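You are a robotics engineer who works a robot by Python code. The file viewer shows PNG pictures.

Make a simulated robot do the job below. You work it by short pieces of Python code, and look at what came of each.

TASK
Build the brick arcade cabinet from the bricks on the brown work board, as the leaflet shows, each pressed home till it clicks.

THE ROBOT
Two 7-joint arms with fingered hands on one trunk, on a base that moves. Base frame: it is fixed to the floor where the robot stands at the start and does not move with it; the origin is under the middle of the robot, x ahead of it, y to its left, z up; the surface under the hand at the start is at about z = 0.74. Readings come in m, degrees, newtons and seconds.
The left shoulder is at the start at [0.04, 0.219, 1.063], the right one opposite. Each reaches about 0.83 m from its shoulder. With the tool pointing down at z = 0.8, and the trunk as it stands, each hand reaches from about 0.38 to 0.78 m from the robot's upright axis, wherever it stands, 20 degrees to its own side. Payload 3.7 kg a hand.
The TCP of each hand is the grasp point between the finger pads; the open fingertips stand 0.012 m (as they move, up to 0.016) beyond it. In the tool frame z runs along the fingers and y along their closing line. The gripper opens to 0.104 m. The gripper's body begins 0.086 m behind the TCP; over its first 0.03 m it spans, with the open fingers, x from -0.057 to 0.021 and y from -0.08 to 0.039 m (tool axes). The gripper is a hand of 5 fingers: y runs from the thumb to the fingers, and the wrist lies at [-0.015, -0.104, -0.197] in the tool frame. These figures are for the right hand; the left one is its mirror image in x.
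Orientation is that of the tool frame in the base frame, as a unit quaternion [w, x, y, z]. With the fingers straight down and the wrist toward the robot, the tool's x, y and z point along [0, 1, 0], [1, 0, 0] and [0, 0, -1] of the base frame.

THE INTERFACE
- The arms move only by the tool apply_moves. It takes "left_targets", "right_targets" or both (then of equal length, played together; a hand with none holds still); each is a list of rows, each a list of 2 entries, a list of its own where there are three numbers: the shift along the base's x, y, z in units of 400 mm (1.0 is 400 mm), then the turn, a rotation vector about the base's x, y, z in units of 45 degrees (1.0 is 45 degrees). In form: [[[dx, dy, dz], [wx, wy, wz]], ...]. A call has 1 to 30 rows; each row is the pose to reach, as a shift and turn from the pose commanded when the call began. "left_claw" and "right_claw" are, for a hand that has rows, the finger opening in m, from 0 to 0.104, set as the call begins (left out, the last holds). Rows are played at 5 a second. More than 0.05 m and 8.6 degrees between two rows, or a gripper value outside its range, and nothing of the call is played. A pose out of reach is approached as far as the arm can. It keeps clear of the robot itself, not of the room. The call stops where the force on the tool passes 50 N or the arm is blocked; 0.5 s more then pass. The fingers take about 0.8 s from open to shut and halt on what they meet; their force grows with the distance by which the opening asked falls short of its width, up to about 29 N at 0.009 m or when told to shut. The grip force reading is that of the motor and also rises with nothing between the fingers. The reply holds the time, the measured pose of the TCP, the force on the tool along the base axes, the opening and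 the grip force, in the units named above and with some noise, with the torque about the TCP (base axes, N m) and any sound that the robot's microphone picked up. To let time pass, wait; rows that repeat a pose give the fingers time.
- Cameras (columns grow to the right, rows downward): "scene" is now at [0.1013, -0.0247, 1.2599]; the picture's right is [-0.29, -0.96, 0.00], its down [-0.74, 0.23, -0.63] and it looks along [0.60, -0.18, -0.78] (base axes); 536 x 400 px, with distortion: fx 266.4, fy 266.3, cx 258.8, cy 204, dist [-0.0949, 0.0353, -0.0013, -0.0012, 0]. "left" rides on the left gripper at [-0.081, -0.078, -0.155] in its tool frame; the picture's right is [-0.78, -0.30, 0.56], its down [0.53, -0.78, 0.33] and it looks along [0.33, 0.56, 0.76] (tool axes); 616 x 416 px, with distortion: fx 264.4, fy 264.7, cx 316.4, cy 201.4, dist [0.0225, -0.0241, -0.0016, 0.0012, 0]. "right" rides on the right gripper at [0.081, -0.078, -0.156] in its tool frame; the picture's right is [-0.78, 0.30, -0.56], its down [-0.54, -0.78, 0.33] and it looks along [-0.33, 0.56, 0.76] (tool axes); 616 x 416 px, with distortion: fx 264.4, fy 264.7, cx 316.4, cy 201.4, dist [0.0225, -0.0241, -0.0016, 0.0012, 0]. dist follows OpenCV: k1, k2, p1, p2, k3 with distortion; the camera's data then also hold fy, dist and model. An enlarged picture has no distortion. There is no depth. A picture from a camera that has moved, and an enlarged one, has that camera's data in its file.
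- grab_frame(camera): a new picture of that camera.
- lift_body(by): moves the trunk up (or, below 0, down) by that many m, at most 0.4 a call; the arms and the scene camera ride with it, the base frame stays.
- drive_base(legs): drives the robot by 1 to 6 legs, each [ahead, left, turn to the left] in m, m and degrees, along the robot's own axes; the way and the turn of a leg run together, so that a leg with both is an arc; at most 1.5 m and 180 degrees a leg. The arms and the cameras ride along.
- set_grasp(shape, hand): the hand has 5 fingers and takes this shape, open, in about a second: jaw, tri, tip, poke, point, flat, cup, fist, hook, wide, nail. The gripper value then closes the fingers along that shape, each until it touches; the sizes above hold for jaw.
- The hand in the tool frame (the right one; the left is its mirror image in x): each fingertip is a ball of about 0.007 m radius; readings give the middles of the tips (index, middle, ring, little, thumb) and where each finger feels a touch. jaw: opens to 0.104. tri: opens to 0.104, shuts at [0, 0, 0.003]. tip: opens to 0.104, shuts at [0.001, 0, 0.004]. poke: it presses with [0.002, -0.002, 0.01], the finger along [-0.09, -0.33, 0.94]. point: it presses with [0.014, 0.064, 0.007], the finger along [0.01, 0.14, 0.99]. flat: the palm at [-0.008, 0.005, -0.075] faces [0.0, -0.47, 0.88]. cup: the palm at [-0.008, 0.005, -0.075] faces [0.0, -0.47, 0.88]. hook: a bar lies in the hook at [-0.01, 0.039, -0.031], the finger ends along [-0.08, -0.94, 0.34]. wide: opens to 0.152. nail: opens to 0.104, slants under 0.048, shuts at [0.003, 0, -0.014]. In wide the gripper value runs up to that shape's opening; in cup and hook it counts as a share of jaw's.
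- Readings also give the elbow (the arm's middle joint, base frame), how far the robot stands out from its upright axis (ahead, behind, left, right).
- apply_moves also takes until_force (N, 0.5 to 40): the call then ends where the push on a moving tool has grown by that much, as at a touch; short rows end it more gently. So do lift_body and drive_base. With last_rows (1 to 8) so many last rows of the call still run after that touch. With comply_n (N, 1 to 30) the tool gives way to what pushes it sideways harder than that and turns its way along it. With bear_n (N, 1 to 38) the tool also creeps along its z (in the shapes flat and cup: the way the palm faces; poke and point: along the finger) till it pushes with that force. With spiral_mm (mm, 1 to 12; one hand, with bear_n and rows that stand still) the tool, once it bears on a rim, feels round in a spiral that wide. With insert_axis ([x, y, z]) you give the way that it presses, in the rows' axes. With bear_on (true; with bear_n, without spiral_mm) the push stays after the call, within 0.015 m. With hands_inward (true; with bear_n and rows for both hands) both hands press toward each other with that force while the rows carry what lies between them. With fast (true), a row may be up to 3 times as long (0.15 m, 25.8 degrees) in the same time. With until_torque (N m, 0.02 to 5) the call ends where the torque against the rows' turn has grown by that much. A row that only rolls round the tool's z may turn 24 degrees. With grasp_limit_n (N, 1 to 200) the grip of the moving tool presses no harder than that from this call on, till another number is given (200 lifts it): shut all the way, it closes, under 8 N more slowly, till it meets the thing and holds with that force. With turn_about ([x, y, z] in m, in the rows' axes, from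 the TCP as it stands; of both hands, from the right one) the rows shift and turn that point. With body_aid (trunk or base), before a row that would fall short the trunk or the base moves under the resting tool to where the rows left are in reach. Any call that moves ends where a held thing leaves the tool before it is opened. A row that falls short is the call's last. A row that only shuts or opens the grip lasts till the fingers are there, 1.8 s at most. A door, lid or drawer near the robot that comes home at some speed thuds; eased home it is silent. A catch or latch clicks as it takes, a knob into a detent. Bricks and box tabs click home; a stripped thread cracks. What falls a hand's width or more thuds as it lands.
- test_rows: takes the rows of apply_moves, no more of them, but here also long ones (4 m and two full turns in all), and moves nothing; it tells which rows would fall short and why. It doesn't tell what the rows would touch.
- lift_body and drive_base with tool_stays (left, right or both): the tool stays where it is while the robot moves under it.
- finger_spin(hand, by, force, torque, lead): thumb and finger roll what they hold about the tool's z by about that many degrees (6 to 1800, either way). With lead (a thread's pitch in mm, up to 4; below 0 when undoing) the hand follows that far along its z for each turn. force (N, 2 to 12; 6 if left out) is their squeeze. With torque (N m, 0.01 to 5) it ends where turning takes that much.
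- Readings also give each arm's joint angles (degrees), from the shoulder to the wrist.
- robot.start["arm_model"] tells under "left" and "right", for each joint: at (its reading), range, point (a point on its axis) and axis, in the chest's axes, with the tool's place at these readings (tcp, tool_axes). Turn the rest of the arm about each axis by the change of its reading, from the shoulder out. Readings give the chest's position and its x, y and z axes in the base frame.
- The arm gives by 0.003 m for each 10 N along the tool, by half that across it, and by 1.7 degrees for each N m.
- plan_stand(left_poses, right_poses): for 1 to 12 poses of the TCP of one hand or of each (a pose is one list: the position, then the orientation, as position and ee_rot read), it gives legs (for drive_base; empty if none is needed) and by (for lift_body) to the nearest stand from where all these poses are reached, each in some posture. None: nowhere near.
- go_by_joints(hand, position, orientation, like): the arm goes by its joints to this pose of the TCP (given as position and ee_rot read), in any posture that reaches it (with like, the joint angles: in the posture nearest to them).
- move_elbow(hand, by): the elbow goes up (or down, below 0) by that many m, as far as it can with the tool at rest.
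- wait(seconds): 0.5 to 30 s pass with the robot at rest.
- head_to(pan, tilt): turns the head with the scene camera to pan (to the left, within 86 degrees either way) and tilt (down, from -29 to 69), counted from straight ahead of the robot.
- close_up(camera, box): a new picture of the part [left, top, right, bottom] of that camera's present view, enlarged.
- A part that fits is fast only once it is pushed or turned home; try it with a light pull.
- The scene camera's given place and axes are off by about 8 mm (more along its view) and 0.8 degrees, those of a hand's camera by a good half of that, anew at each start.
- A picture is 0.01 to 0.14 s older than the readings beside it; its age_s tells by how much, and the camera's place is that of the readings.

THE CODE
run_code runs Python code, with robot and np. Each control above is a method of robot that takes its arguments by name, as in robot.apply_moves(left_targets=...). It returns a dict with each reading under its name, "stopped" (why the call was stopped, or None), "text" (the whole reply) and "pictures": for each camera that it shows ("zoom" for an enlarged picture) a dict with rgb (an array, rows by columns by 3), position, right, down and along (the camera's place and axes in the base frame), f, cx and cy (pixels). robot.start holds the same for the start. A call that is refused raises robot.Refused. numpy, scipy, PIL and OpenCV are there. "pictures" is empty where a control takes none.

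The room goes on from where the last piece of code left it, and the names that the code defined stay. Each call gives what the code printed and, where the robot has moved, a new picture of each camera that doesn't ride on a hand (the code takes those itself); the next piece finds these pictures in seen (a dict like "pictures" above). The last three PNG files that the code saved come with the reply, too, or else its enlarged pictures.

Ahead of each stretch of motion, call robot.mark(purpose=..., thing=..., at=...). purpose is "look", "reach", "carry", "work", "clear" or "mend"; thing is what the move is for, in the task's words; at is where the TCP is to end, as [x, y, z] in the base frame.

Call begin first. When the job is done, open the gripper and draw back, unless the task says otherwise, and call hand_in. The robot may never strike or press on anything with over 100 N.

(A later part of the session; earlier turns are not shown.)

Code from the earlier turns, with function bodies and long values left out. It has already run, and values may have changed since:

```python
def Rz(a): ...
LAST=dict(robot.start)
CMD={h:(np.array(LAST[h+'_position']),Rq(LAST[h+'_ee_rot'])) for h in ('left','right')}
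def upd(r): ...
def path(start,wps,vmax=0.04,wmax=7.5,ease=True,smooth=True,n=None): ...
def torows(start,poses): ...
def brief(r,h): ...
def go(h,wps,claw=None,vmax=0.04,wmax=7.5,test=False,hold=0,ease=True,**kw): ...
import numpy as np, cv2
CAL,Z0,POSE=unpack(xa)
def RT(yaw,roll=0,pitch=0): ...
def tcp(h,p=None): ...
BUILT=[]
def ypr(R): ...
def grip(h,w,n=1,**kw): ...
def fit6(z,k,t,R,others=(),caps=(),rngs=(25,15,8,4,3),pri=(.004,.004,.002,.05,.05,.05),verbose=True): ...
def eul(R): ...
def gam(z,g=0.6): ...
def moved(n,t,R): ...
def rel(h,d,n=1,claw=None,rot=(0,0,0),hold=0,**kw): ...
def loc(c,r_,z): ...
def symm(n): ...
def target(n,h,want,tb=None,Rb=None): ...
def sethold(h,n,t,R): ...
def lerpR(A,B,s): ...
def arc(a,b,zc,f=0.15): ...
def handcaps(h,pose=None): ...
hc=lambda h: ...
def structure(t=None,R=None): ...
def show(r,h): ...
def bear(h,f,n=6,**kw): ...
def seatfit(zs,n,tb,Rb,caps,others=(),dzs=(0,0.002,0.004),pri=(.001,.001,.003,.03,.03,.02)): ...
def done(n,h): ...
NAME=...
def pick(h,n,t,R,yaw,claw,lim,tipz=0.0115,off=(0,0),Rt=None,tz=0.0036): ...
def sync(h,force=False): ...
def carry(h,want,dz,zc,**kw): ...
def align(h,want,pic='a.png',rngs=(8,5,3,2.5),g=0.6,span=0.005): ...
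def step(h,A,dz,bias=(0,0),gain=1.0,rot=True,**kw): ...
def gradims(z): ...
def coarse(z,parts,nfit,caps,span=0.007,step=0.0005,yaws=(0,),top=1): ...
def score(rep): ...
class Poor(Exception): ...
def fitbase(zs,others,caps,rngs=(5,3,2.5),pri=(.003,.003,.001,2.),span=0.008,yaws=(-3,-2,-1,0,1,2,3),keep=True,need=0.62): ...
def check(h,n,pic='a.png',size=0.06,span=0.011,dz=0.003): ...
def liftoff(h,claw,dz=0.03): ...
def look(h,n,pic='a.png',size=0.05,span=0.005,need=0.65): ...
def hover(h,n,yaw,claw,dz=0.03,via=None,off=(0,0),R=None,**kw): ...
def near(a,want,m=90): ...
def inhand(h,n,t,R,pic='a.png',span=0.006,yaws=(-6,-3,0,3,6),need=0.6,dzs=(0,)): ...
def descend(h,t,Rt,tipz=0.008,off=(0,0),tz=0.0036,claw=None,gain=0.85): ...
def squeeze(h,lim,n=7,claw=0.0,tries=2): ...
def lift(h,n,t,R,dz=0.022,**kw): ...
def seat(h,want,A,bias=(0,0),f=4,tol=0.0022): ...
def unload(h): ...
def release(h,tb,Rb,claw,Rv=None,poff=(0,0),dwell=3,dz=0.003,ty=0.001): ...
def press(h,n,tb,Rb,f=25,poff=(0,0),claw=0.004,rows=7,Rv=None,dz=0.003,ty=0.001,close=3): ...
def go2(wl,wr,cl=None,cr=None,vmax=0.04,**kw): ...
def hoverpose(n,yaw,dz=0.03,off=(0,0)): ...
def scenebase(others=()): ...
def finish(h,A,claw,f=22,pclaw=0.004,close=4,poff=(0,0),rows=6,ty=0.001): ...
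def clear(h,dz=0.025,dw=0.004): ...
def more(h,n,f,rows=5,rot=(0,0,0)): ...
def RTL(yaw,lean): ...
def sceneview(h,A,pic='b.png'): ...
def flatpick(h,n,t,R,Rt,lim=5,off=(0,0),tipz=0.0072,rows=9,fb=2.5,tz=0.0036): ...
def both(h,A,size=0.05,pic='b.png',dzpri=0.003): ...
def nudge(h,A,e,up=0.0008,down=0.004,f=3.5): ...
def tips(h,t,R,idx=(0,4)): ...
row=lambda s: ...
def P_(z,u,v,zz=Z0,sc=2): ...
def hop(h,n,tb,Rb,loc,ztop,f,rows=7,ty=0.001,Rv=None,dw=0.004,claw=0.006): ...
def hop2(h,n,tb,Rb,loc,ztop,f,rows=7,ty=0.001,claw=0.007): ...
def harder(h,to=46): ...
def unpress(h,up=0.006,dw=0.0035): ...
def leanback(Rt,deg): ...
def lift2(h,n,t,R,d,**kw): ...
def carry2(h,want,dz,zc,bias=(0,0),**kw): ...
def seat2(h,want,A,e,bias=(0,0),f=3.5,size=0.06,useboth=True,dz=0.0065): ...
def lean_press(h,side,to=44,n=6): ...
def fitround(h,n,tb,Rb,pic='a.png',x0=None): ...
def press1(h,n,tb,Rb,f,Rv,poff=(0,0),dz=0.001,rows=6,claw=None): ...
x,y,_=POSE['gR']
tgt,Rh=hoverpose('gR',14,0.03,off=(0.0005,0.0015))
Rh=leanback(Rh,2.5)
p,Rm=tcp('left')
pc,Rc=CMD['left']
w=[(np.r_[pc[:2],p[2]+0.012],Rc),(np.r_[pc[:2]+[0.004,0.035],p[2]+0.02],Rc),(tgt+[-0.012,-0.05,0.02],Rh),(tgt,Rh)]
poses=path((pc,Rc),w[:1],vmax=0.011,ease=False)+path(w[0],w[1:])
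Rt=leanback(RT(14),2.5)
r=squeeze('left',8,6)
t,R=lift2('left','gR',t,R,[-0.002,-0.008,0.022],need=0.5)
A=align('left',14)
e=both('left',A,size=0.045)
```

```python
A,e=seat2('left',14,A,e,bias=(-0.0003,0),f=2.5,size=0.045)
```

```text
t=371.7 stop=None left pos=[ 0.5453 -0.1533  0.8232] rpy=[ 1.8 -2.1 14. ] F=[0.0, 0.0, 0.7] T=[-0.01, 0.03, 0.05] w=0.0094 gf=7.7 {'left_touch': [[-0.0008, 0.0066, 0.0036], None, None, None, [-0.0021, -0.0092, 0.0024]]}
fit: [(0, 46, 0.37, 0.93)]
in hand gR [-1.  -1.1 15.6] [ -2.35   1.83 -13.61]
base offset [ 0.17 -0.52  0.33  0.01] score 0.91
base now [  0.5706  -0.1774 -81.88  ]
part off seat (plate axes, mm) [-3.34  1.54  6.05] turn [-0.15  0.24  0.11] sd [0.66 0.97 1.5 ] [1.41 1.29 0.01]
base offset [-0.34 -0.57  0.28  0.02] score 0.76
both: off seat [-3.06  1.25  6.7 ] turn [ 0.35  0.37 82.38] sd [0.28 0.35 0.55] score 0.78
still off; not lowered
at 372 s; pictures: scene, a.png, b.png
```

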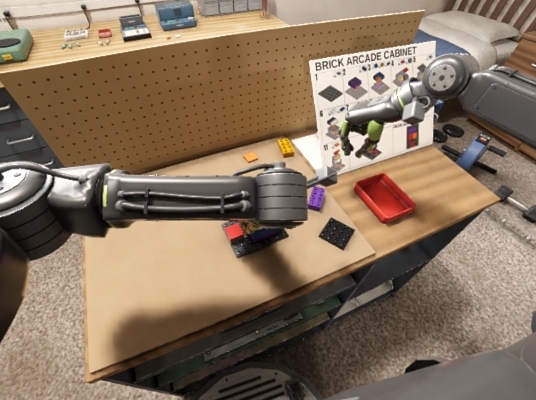

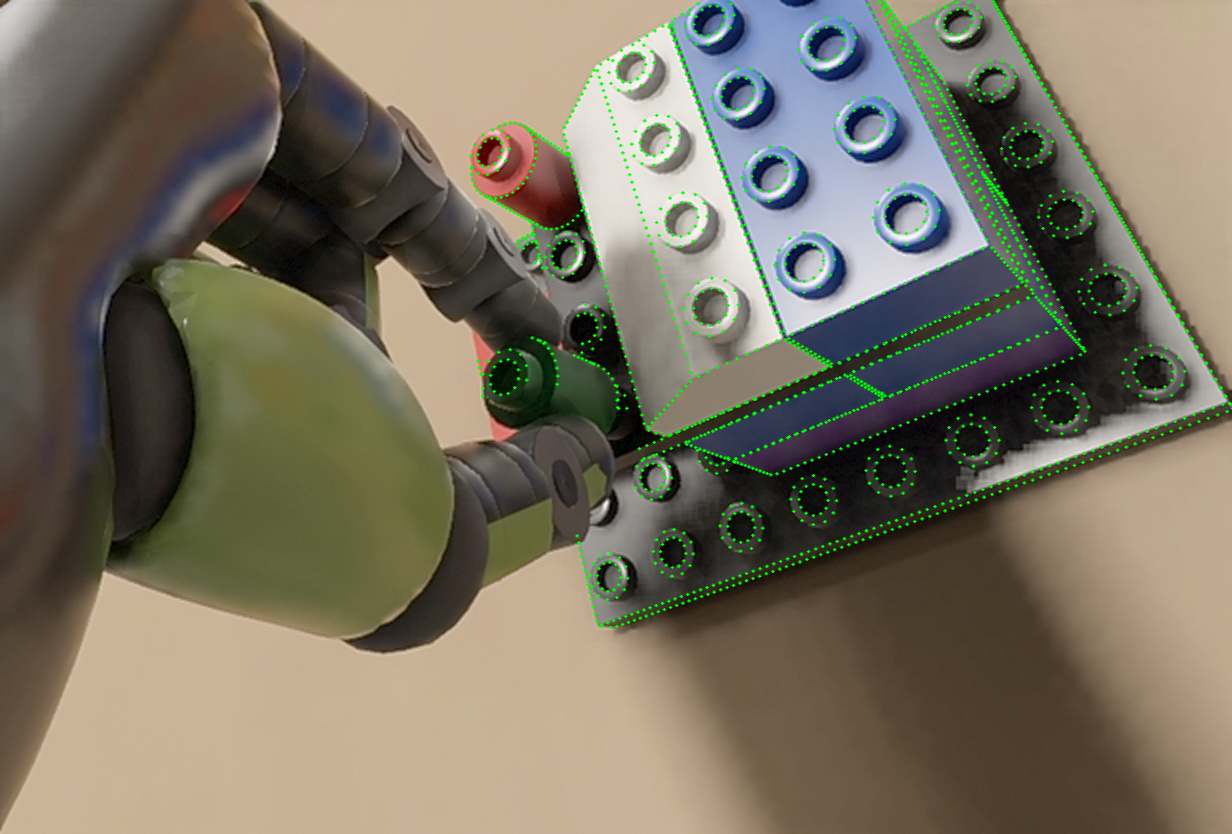

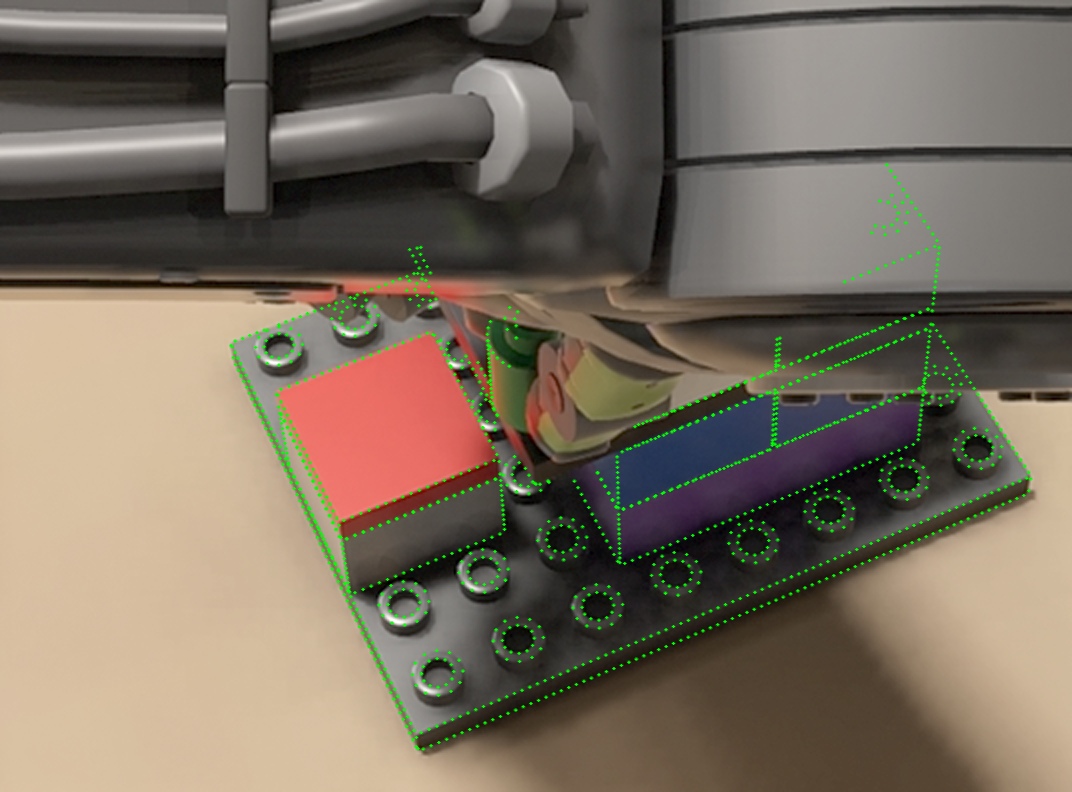

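```python
def shift(h,A,e,dz=0,g=1.0):
    pc,Rc=CMD[h];d=-A['Rb']@np.r_[e[:2],0]*g+[0,0,dz]
    r=upd(robot.apply_moves(**{h+'_targets':torows(CMD[h],[(pc+d*0.6,Rc),(pc+d,Rc)])}));brief(r,h);CMD[h]=(pc+d,Rc)
shift('left',A,e,dz=-0.001,g=0.9)
A=align('left',14);e=both('left',A,size=0.045)
```

```text
t=372.4 stop=None left pos=[ 0.5442 -0.1577  0.8223] rpy=[ 1.8 -2.1 14. ] F=[0.2, -0.2, 0.4] T=[0.0, -0.01, -0.04] w=0.0094 gf=7.8 {'left_touch': [[-0.0013, 0.0073, 0.0037], None, None, None, [-0.0009, -0.009, 0.0026]]}
fit: [(0, 46, 0.57, 0.76)]
in hand gR [-0.9 -1.1 15.7] [ -2.38   2.08 -13.62]
base offset [ 0.88  0.75  0.36 -0.03] score 0.9
base now [  0.5715  -0.1767 -81.91  ]
part off seat (plate axes, mm) [ 0.18 -0.09  4.94] turn [-0.07  0.46  0.08] sd [0.68 0.99 1.51] [1.63 1.4  0.01]
base offset [-1.22 -1.25  0.32  0.05] score 0.79
both: off seat [ 0.36 -0.27  5.16] turn [ 0.13  0.72 82.38] sd [0.3  0.36 0.55] score 0.81
at 372 s; pictures: scene, a.png, b.png
```

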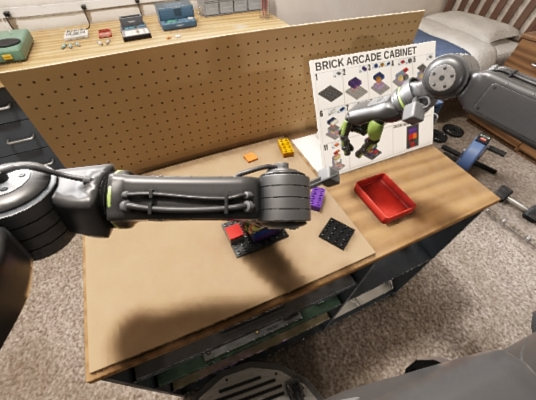

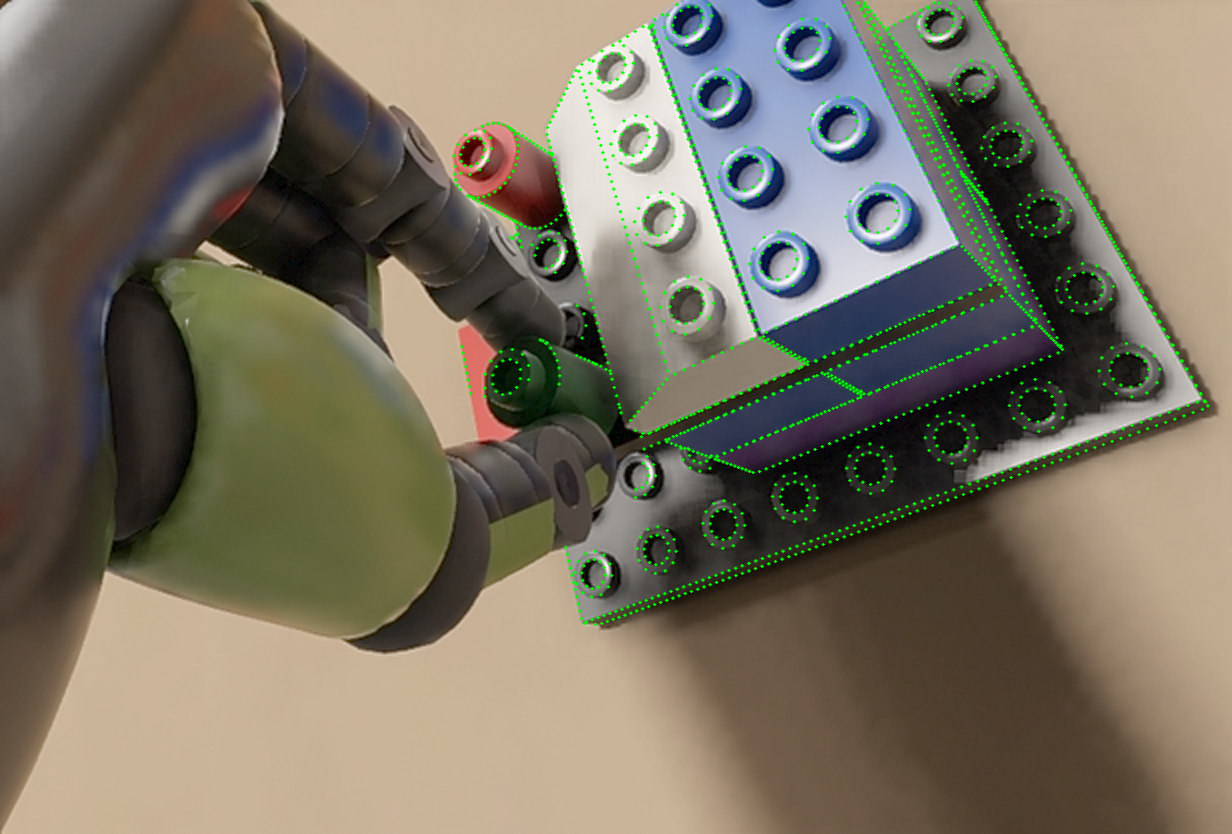

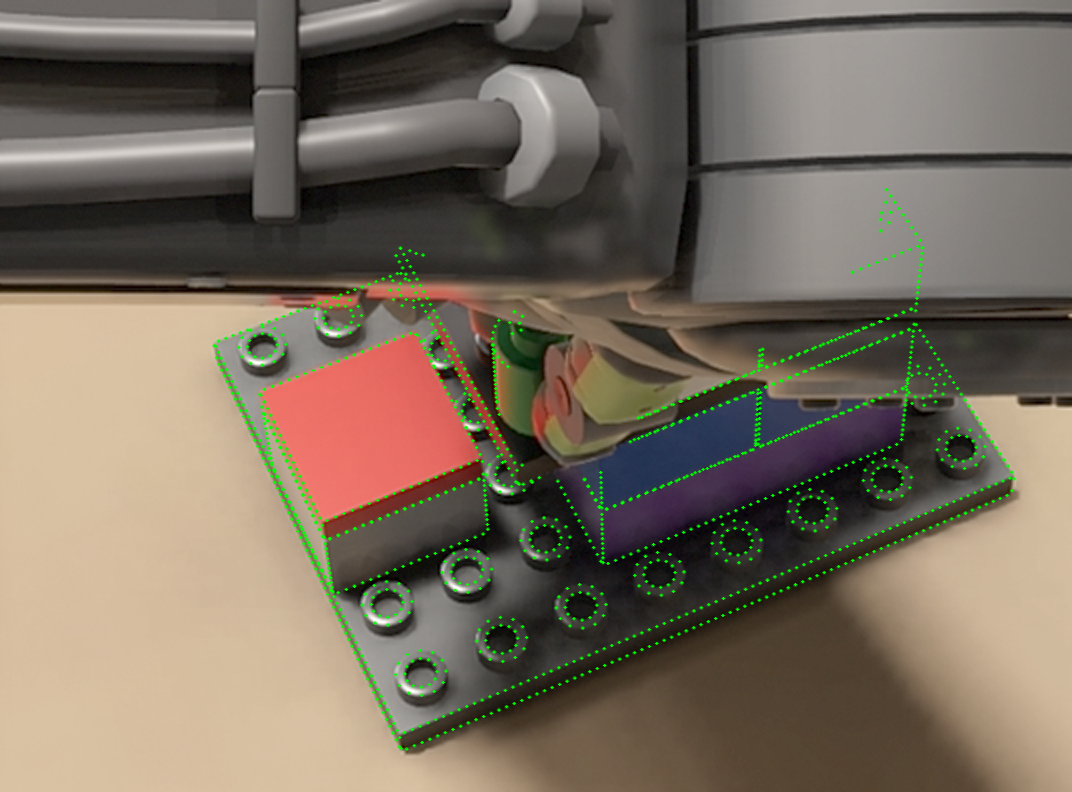

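```python
robot.mark(purpose='work',thing=NAME['gR'],at=[float(a) for a in A['pt']])
r=nudge('left',A,e*0.6,up=0.0,down=0.009,f=7);print(r.get('heard'));show(r,'left')
A=align('left',14);x=fitround('left','gR',A['tb'],A['Rb'])
```

```text
t=375.2 stop=stopped in row 10 (left hand): the force on the tool changed by as much as was asked; the commanded pose now lies on the row's line, as far along as the tool got left pos=[ 0.5458 -0.1561  0.8164] rpy=[ 1.6 -2.2 13.9] F=[-1.0, 0.0, 1.3] T=[-0.03, 0.02, 0.03] w=0.01 gf=7.9 {'left_touch': [[-0.0013, 0.0064, 0.0038], None, None, None, [-0.0008, -0.0087, 0.0033]]}
None
['left_fingertips: [[-0.0012, 0.0115, 0.0043], [0.0086, -0.0026, -0.0585], [0.0243, -0.0036, -0.0658], [0.0367, -0.0065, -0.0696], [-0.0004, -0.0148, 0.0034]]', 'left_touch: [[-0.0013, 0.0064, 0.0038], -, -, -, [-0.0008, -0.0087, 0.0033]]', "stopped in row 10 (left hand): the force on the tool changed by as much as was asked; the commanded pose now lies on the row's line, as far along as the tool got"]
fit: [(0, 50, 0.58, 0.8)]
in hand gR [-0.9 -1.2 15.9] [ -2.58   2.2  -13.63]
base offset [ 0.53 -0.37  0.44 -0.21] score 0.91
base now [  0.572  -0.177 -82.12 ]
part off seat (plate axes, mm) [-0.53  0.72 -0.98] turn [-0.46  0.43  0.01] sd [0.67 0.97 1.5 ] [1.62 1.36 0.01]
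base offset [-1.17 -1.06  0.24  0.09] score 0.71
gR off [-0.05  0.2  -0.34] tilt [-0.8  0.1] score 0.79
at 375 s; pictures: scene, a.png, b.png
```

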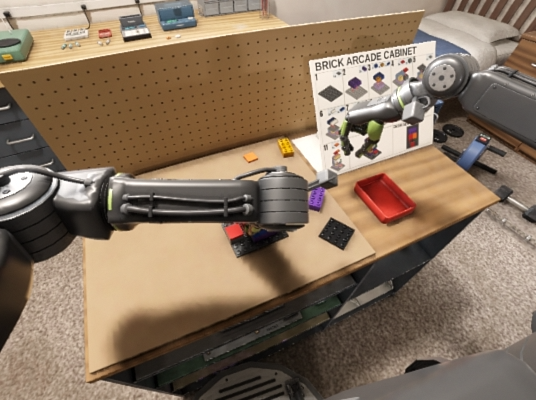

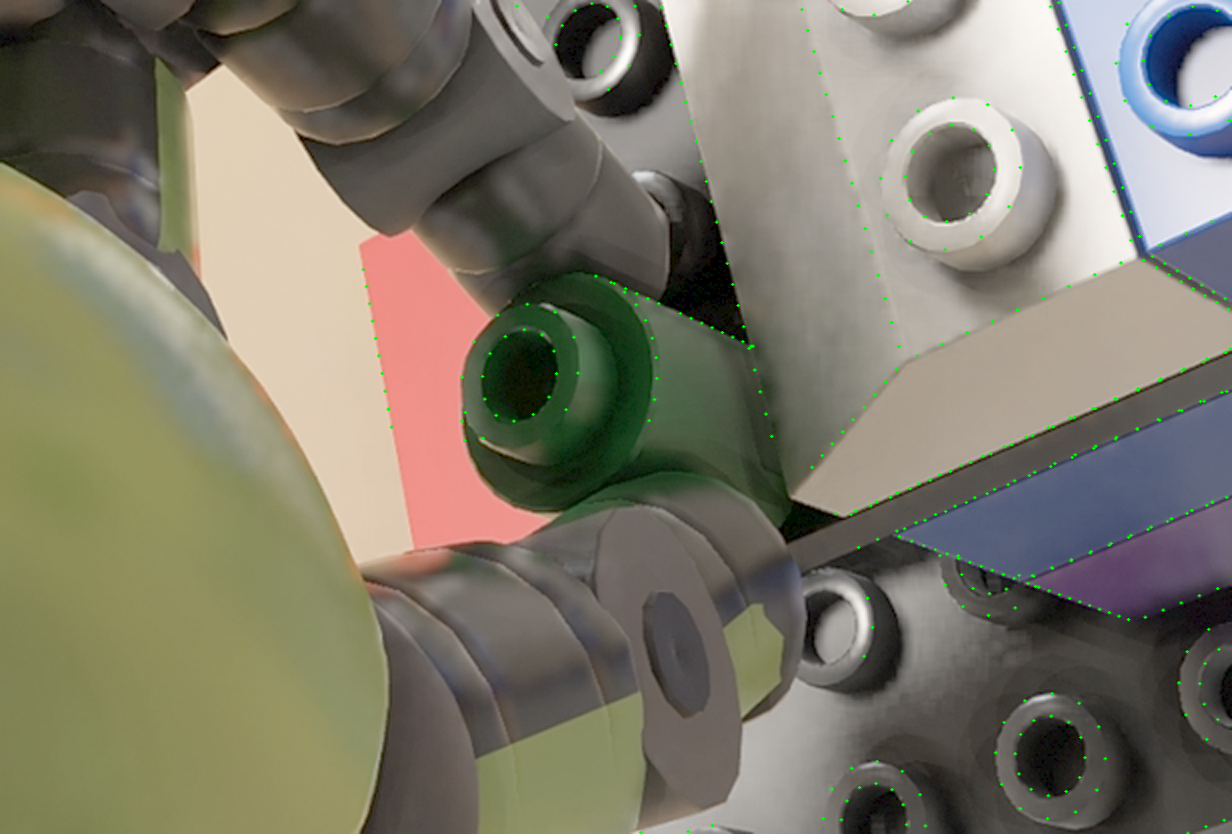

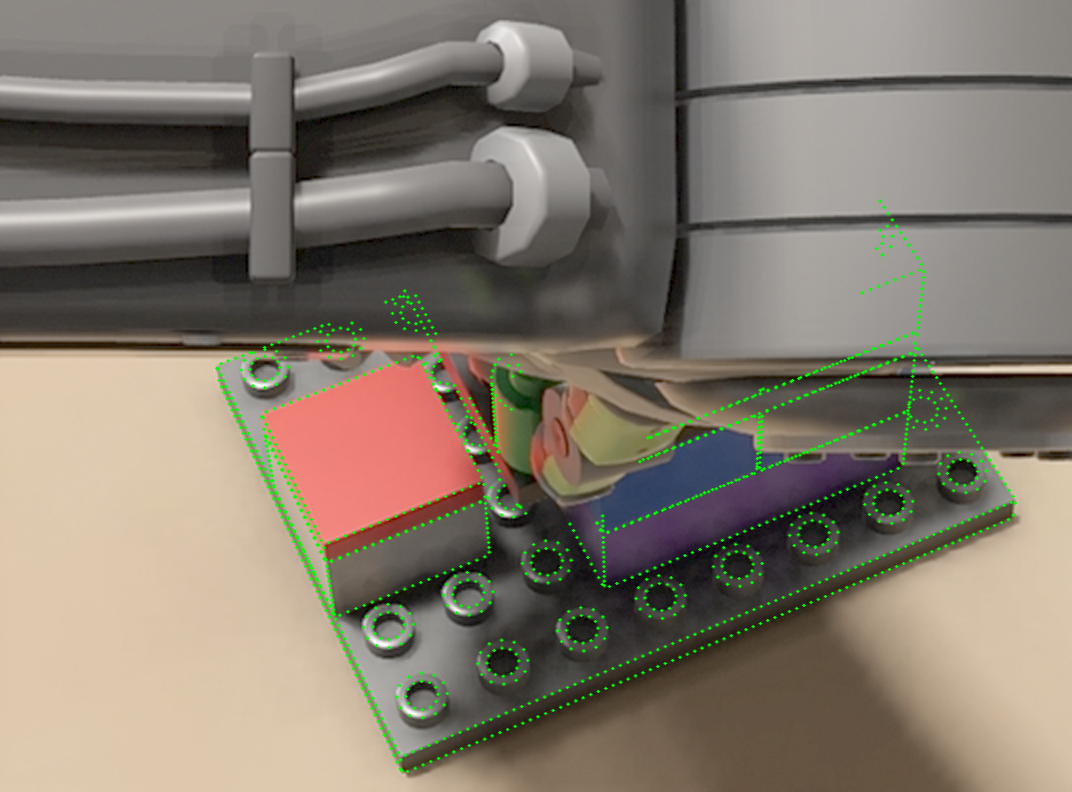

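```python
r=bear('left',10,4);sync('left');CMD['left']=(np.r_[CMD['left'][0][:2],tcp('left')[0][2]-0.0005*r['left_force'][2]],CMD['left'][1]);print(r.get('heard'))
```

```text
t=376.1 stop=None left pos=[ 0.5461 -0.1561  0.8159] rpy=[ 1.7 -2.  14. ] F=[0.2, -0.1, 10.2] T=[-0.02, -0.12, 0.0] w=0.0101 gf=7.8 {'left_touch': [[-0.003, 0.0093, 0.0085], None, None, None, [-0.0006, -0.0095, 0.0031]]}
['left_mean force: [-0.26, -0.28, 7.57]', 'left_fingertips: [[-0.0012, 0.0115, 0.0043], [0.0086, -0.0026, -0.0585], [0.0243, -0.0036, -0.0658], [0.0367, -0.0065, -0.0696], [-0.0004, -0.0148, 0.0034]]', 'left_touch: [[-0.003, 0.0093, 0.0085], -, -, -, [-0.0006, -0.0095, 0.0031]]']
None
at 376 s; pictures: scene
```

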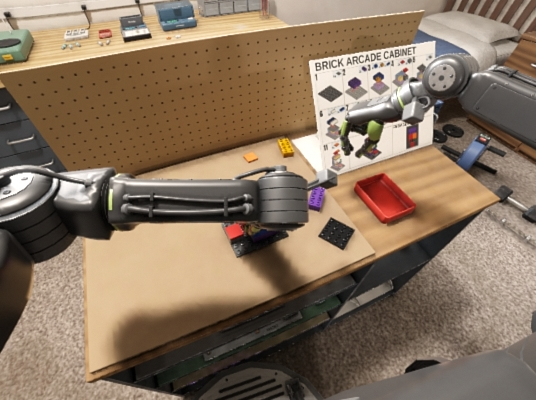

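```python
tb,Rb=A['tb'],A['Rb'];Rv=leanback(RT(12),2)
unload('left');release('left',tb,Rb,0.018,Rv=Rv,ty=0.012,dz=0.001)
r=upd(robot.wait(seconds=0.5)) if False else None
tb,Rb,t,R=check('left','gR',dz=0.0,size=0.06);x=fitround('left','gR',tb,Rb)
```

```text
t=376.6 stop=None left pos=[ 0.5458 -0.1559  0.8162] rpy=[ 1.8 -1.9 13.9] F=[0.2, -1.8, 0.9] T=[-0.01, 0.0, -0.01] w=0.0101 gf=7.8 {'left_touch': [[-0.0023, 0.0066, 0.0052], None, None, None, [-0.0017, -0.0087, 0.0027]], 'heard': 'click'}
t=379.1 stop=None left pos=[ 0.5336 -0.159   0.8401] rpy=[ 0.6 -1.6 12.2] F=[-0.6, 0.4, 0.4] T=[0.02, 0.02, -0.02] w=0.0183 gf=0.0 {}
base offset [-0.32  0.07 -0.29  0.08] score 0.87
base now [  0.5717  -0.177  -82.04  ]
base offset [-0.    0.   -0.29  0.  ] score 0.87
base now [  0.5717  -0.177  -82.04  ]
gR off seat mm [-0.08 -0.01  0.07] turn [-0.62  0.49 -0.  ] score 0.72 sd z 1.4
base offset [-1.37 -0.78  0.36  0.06] score 0.79
gR off [-0.15 -0.1   0.4 ] tilt [-0.1  1.7] score 0.81
at 379 s; pictures: scene, a.png, b.png
```

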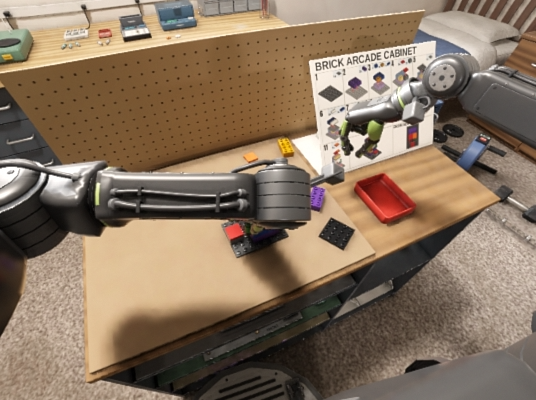

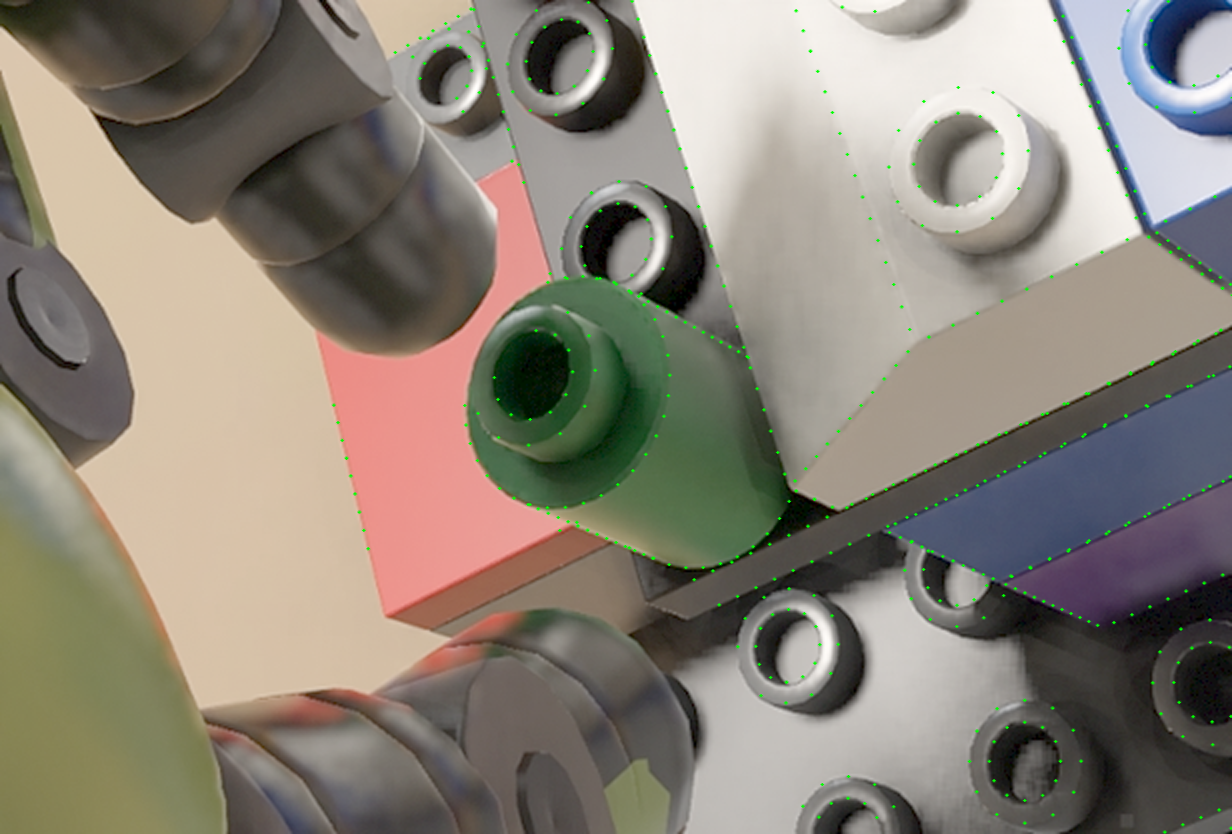

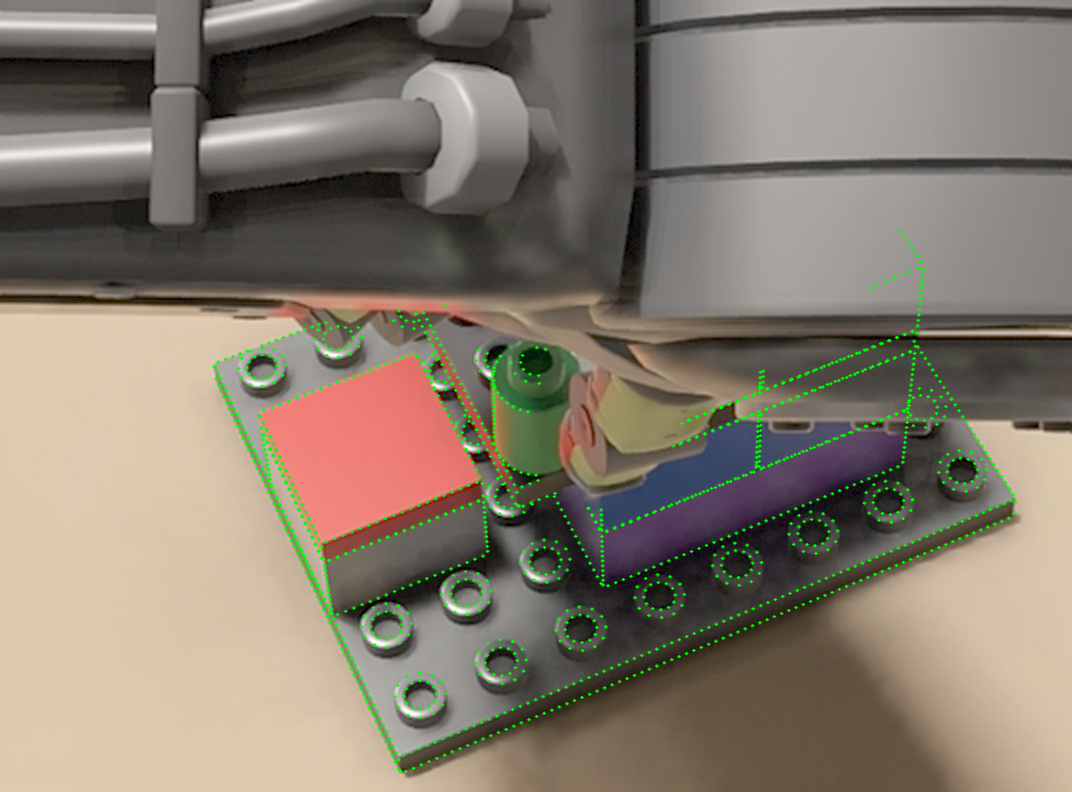

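```python
r=press1('left','gR',tb,Rb,14,Rv,poff=(-0.002,-0.0008),dz=0.0,rows=6)
x=fitround('left','gR',*check('left','gR',dz=0.0,size=0.06)[:2])
```

```text
t=380.4 stop=None left pos=[ 0.5227 -0.1594  0.8369] rpy=[ 0.6 -1.6 12.2] F=[-0.1, 0.2, -0.3] T=[0.02, -0.04, -0.02] w=0.0183 gf=0.0 {}
err [0.2 1.6 0. ]
t=382.1 stop=None left pos=[ 0.5238 -0.1586  0.8349] rpy=[ 0.3 -2.4 12.3] F=[-1.5, 2.6, 14.4] T=[0.08, -0.21, 0.01] w=0.0172 gf=0.1 {'left_touch': [[-0.0033, 0.0161, 0.0124], None, None, None, None]}
HEARD: None
base offset [-0.24 -0.45 -0.83 -0.01] score 0.87
base now [  0.5715  -0.1774 -82.05  ]
base offset [-0.    0.   -0.83  0.  ] score 0.87
base now [  0.5715  -0.1774 -82.05  ]
gR off seat mm [-0.05 -0.04  0.  ] turn [-0.11  0.4   0.  ] score 0.83 sd z 1.44
base offset [-1.16 -0.33  0.25  0.02] score 0.69
gR off [-0.15 -0.03 -0.01] tilt [0.4 1. ] score 0.85
at 382 s; pictures: scene, a.png, b.png
```

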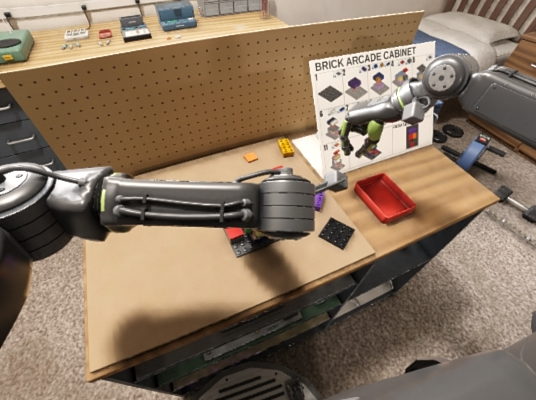

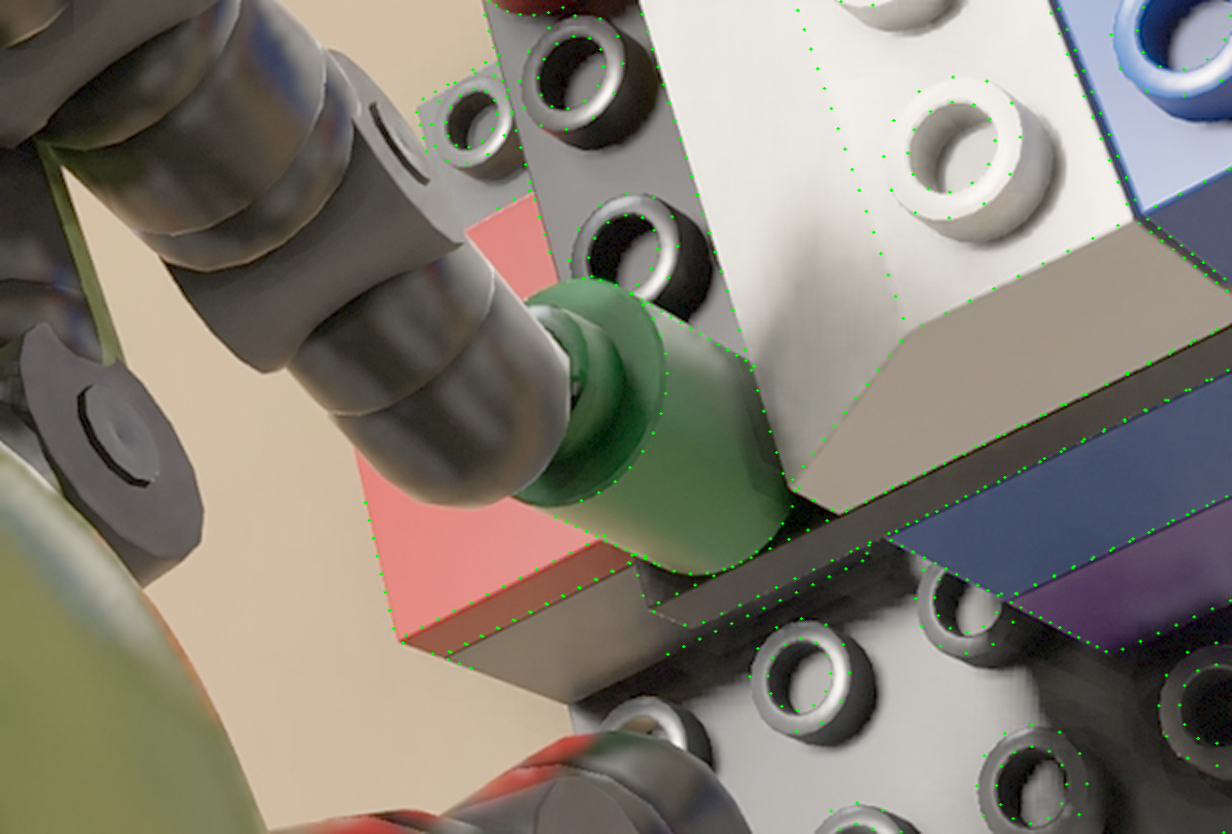

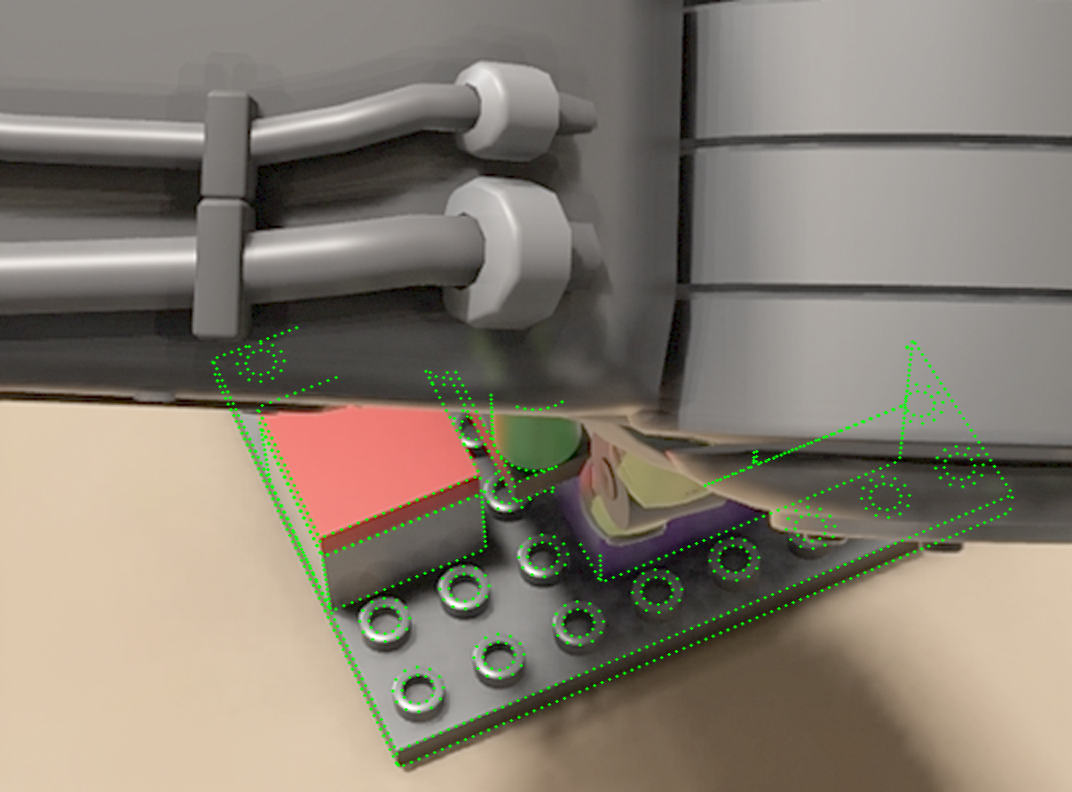

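```python
done('gR','left')
def leave(h,w,claw,up=0.012,dw=None):
    """lift off a press with the fingers as they are, then go on along w, opening on the way"""
    sync(h);p,Rm=tcp(h);pc,Rc=CMD[h]
    robot.mark(purpose='clear',thing=NAME[BUILT[-1][0]],at=[float(p[0]),float(p[1]),float(p[2]+up)])
    r=go(h,[(np.r_[pc[:2],p[2]+up],Rc)],vmax=0.011,ease=False,claw=None if dw is None else LAST[h+'_grip_width']+dw)
    if r['stopped']: sync(h,True)
leave('left',None,None)
x,y,yw=POSE['w1'];tgt,Rh=hoverpose('w1',yw+90,0.03,off=(0.0005,0.0015));Rh=leanback(Rh,2.0)
robot.mark(purpose='reach',thing=NAME['w1'],at=[float(x),float(y),float(Z0+0.012)])
pc,Rc=CMD['left']
r=go('left',[(pc+[0.02,0.04,0.008],RT(8)),(tgt+[-0.03,-0.03,0.025],RT(-12)),(tgt,Rh)],claw=0.028);assert r['stopped'] is None
sync('left');print(r['left_joint angles'],tcp('left')[0]-tgt,r['left_fingertips'])
t,R=look('left','w1',size=0.05,need=0.55)
```

```text
t=383.0 stop=None left pos=[ 0.5241 -0.16    0.8474] rpy=[ 0.6 -1.7 12.2] F=[1.5, -0.4, 0.4] T=[-0.03, 0.0, -0.02] w=0.0193 gf=0.2 {}
t=385.2 stop=None left pos=[0.715  0.0507 0.791 ] rpy=[  0.3  -1.8 -16.3] F=[-0.5, 0.0, 0.5] T=[-0.02, -0.01, 0.02] w=0.0276 gf=0.1 {}
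[83.0, 33.6, -96.6, 91.4, 52.0, -53.6, 55.4] [-4.11937983e-05  1.76284128e-03 -2.07819008e-04] [[-0.0009, 0.0192, 0.0044], [0.0082, -0.004, -0.0467], [0.0254, -0.0071, -0.0562], [0.0363, -0.0083, -0.0619], [0.0003, -0.0219, 0.003]]
w1 seen off [-0.37  0.86 -0.11  0.16] score 0.89
at 385 s; pictures: scene, a.png
```

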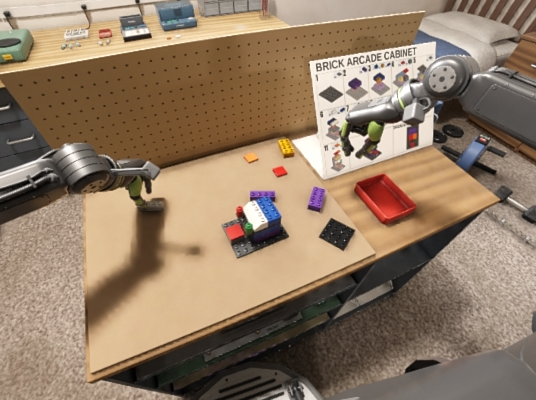

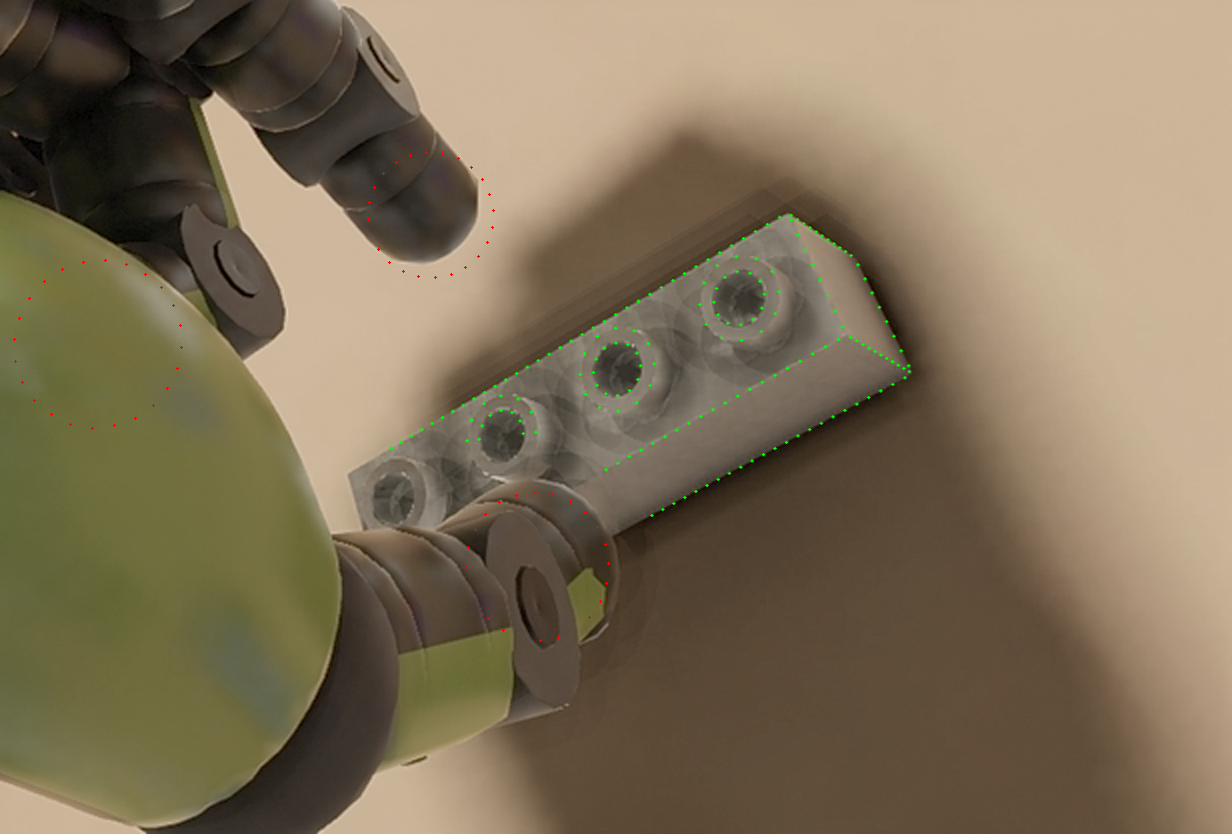

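```python
Rt=leanback(RT(eul(R)[2]+90),2.5)
r=descend('left',t,Rt,tipz=0.0115,off=(0.0005,0.0012),tz=0.0036);tips('left',t,R)
r=squeeze('left',9,6);tips('left',t,R)
assert r['left_gripper_force']>3 and r['left_grip_width']>0.006
t,R=lift2('left','w1',t,R,[-0.004,-0.006,0.022],need=0.55)
```

```text
t=386.3 stop=None left pos=[0.7121 0.0474 0.7674] rpy=[  0.3  -2.2 -16.1] F=[-0.6, 0.2, -0.2] T=[-0.01, -0.03, 0.01] w=0.0276 gf=0.0 {}
err [-0.9 -3.2  1.1]
tips in part frame [[3.8, 20.4, 12.6], [2.4, -20.7, 12.4]]
t=388.5 stop=None left pos=[0.7123 0.0479 0.7673] rpy=[  0.3  -2.2 -16.1] F=[0.2, 0.5, -0.3] T=[0.0, 0.01, 0.04] w=0.0109 gf=9.3 {'left_touch': [[-0.0006, 0.0076, 0.0038], None, None, None, [-0.0004, -0.008, 0.0029]]}
['left_mean force: [-0.08, 0.15, 0.0]', 'left_fingertips: [[-0.0011, 0.0118, 0.0034], [0.0093, -0.0036, -0.0571], [0.0252, -0.0055, -0.0653], [0.0374, -0.0061, -0.0691], [0.0003, -0.0129, 0.0026]]', 'left_touch: [[-0.0006, 0.0076, 0.0038], -, -, -, [-0.0004, -0.008, 0.0029]]']
tips in part frame [[3.6, 13.0, 13.1], [2.0, -11.7, 13.0]]
t=389.8 stop=None left pos=[0.7093 0.0426 0.7904] rpy=[  0.3  -2.2 -16. ] F=[0.8, 0.2, 0.1] T=[0.01, 0.01, 0.01] w=0.0109 gf=9.0 {'left_touch': [[-0.0013, 0.008, 0.0037], None, None, None, [-0.0003, -0.0079, 0.0028]]}
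['left_fingertips: [[-0.0011, 0.0118, 0.0034], [0.0078, -0.0024, -0.0584], [0.0246, -0.0046, -0.0645], [0.0366, -0.0057, -0.0695], [0.0003, -0.0129, 0.0026]]', 'left_touch: [[-0.0013, 0.008, 0.0037], -, -, -, [-0.0003, -0.0079, 0.0028]]']
score 0.96
in hand w1 [ 1.4 -0.5 16.3] [ -3.15  -0.56 -91.23]
at 390 s; pictures: scene, a.png
```

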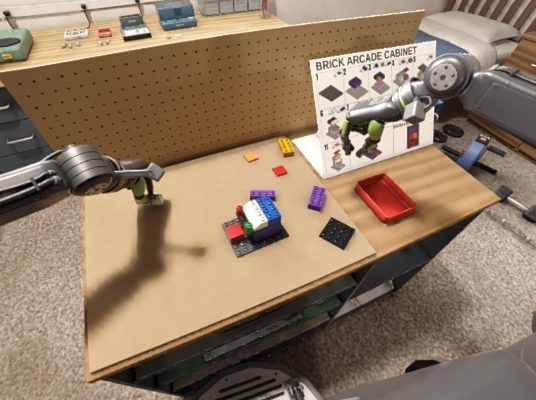

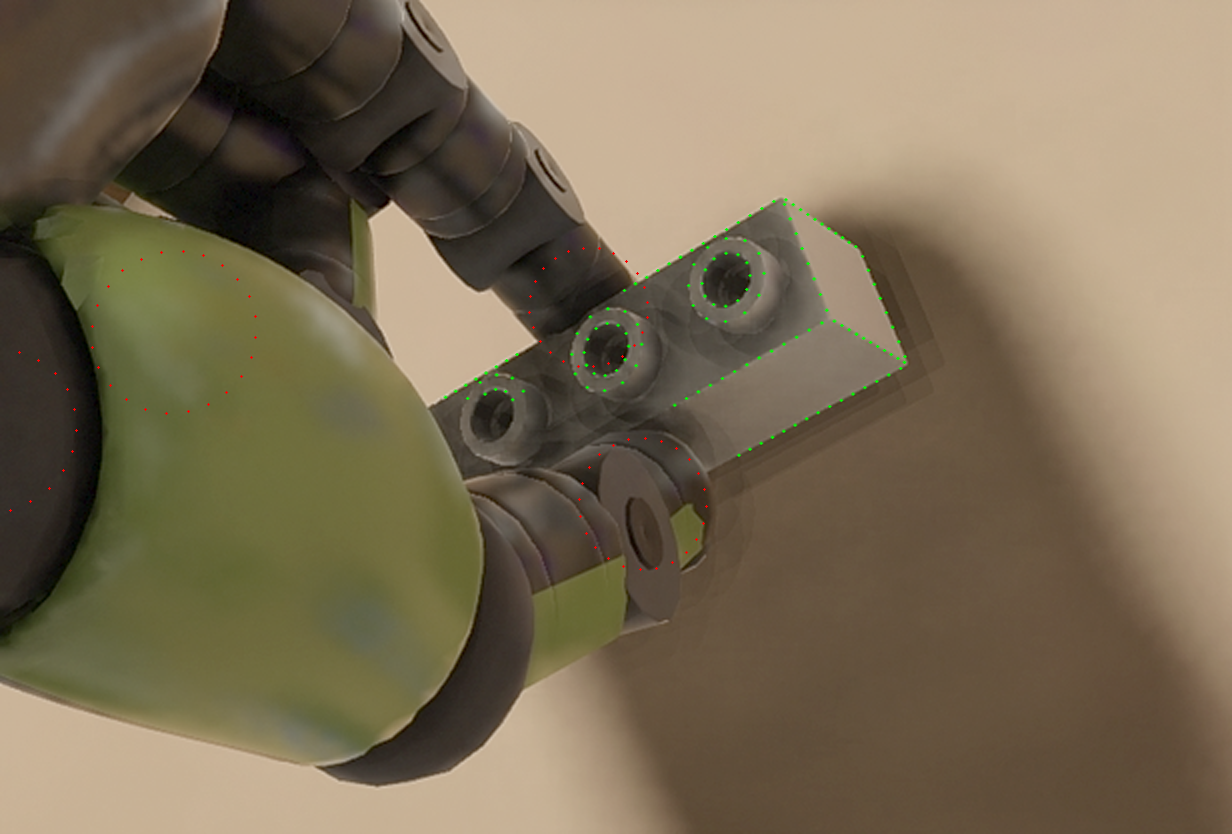

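```python
zs,st=scenebase()
carry2('left',-82,0.013,0.857)
print(LAST['left_joint angles'])
A=align('left',-82);e=both('left',A,size=0.06)
```

```text
base offset [-0.73 -0.3   0.05  0.09] score 0.92
base now [  0.5707  -0.1777 -81.96  ]
hand yaw [  0.49  -3.16 -80.73]
t=392.5 stop=None left pos=[ 0.5696 -0.1833  0.8521] rpy=[  0.7  -2.9 -80.8] F=[-0.8, -0.7, -1.9] T=[0.0, 0.01, -0.03] w=0.0109 gf=8.9 {'left_touch': [[-0.0009, 0.008, 0.0042], None, None, None, [0.0001, -0.0075, 0.0026]]}
err [-0.4  0.2 -0.2]
[85.7, 11.6, -91.2, 90.2, 86.9, -47.9, -3.0]
fit: [(0, 145, 0.18, 0.93)]
in hand w1 [ 1.4 -0.6 15.9] [ -3.04  -0.51 -91.41]
base offset [-0.14 -0.42 -0.51 -0.16] score 0.91
base now [  0.5706  -0.1781 -82.12  ]
part off seat (plate axes, mm) [-0.89 -0.18 13.64] turn [ 0.27 -0.26 -0.15] sd [0.42 0.49 0.92] [0.74 0.71 0.5 ]
base offset [-0.29  0.4   0.37  0.18] score 0.9
both: off seat [-0.86 -0.12 13.63] turn [ -0.38  -0.19 179.97] sd [0.3  0.27 0.46] score 0.92
at 393 s; pictures: scene, a.png, b.png
```

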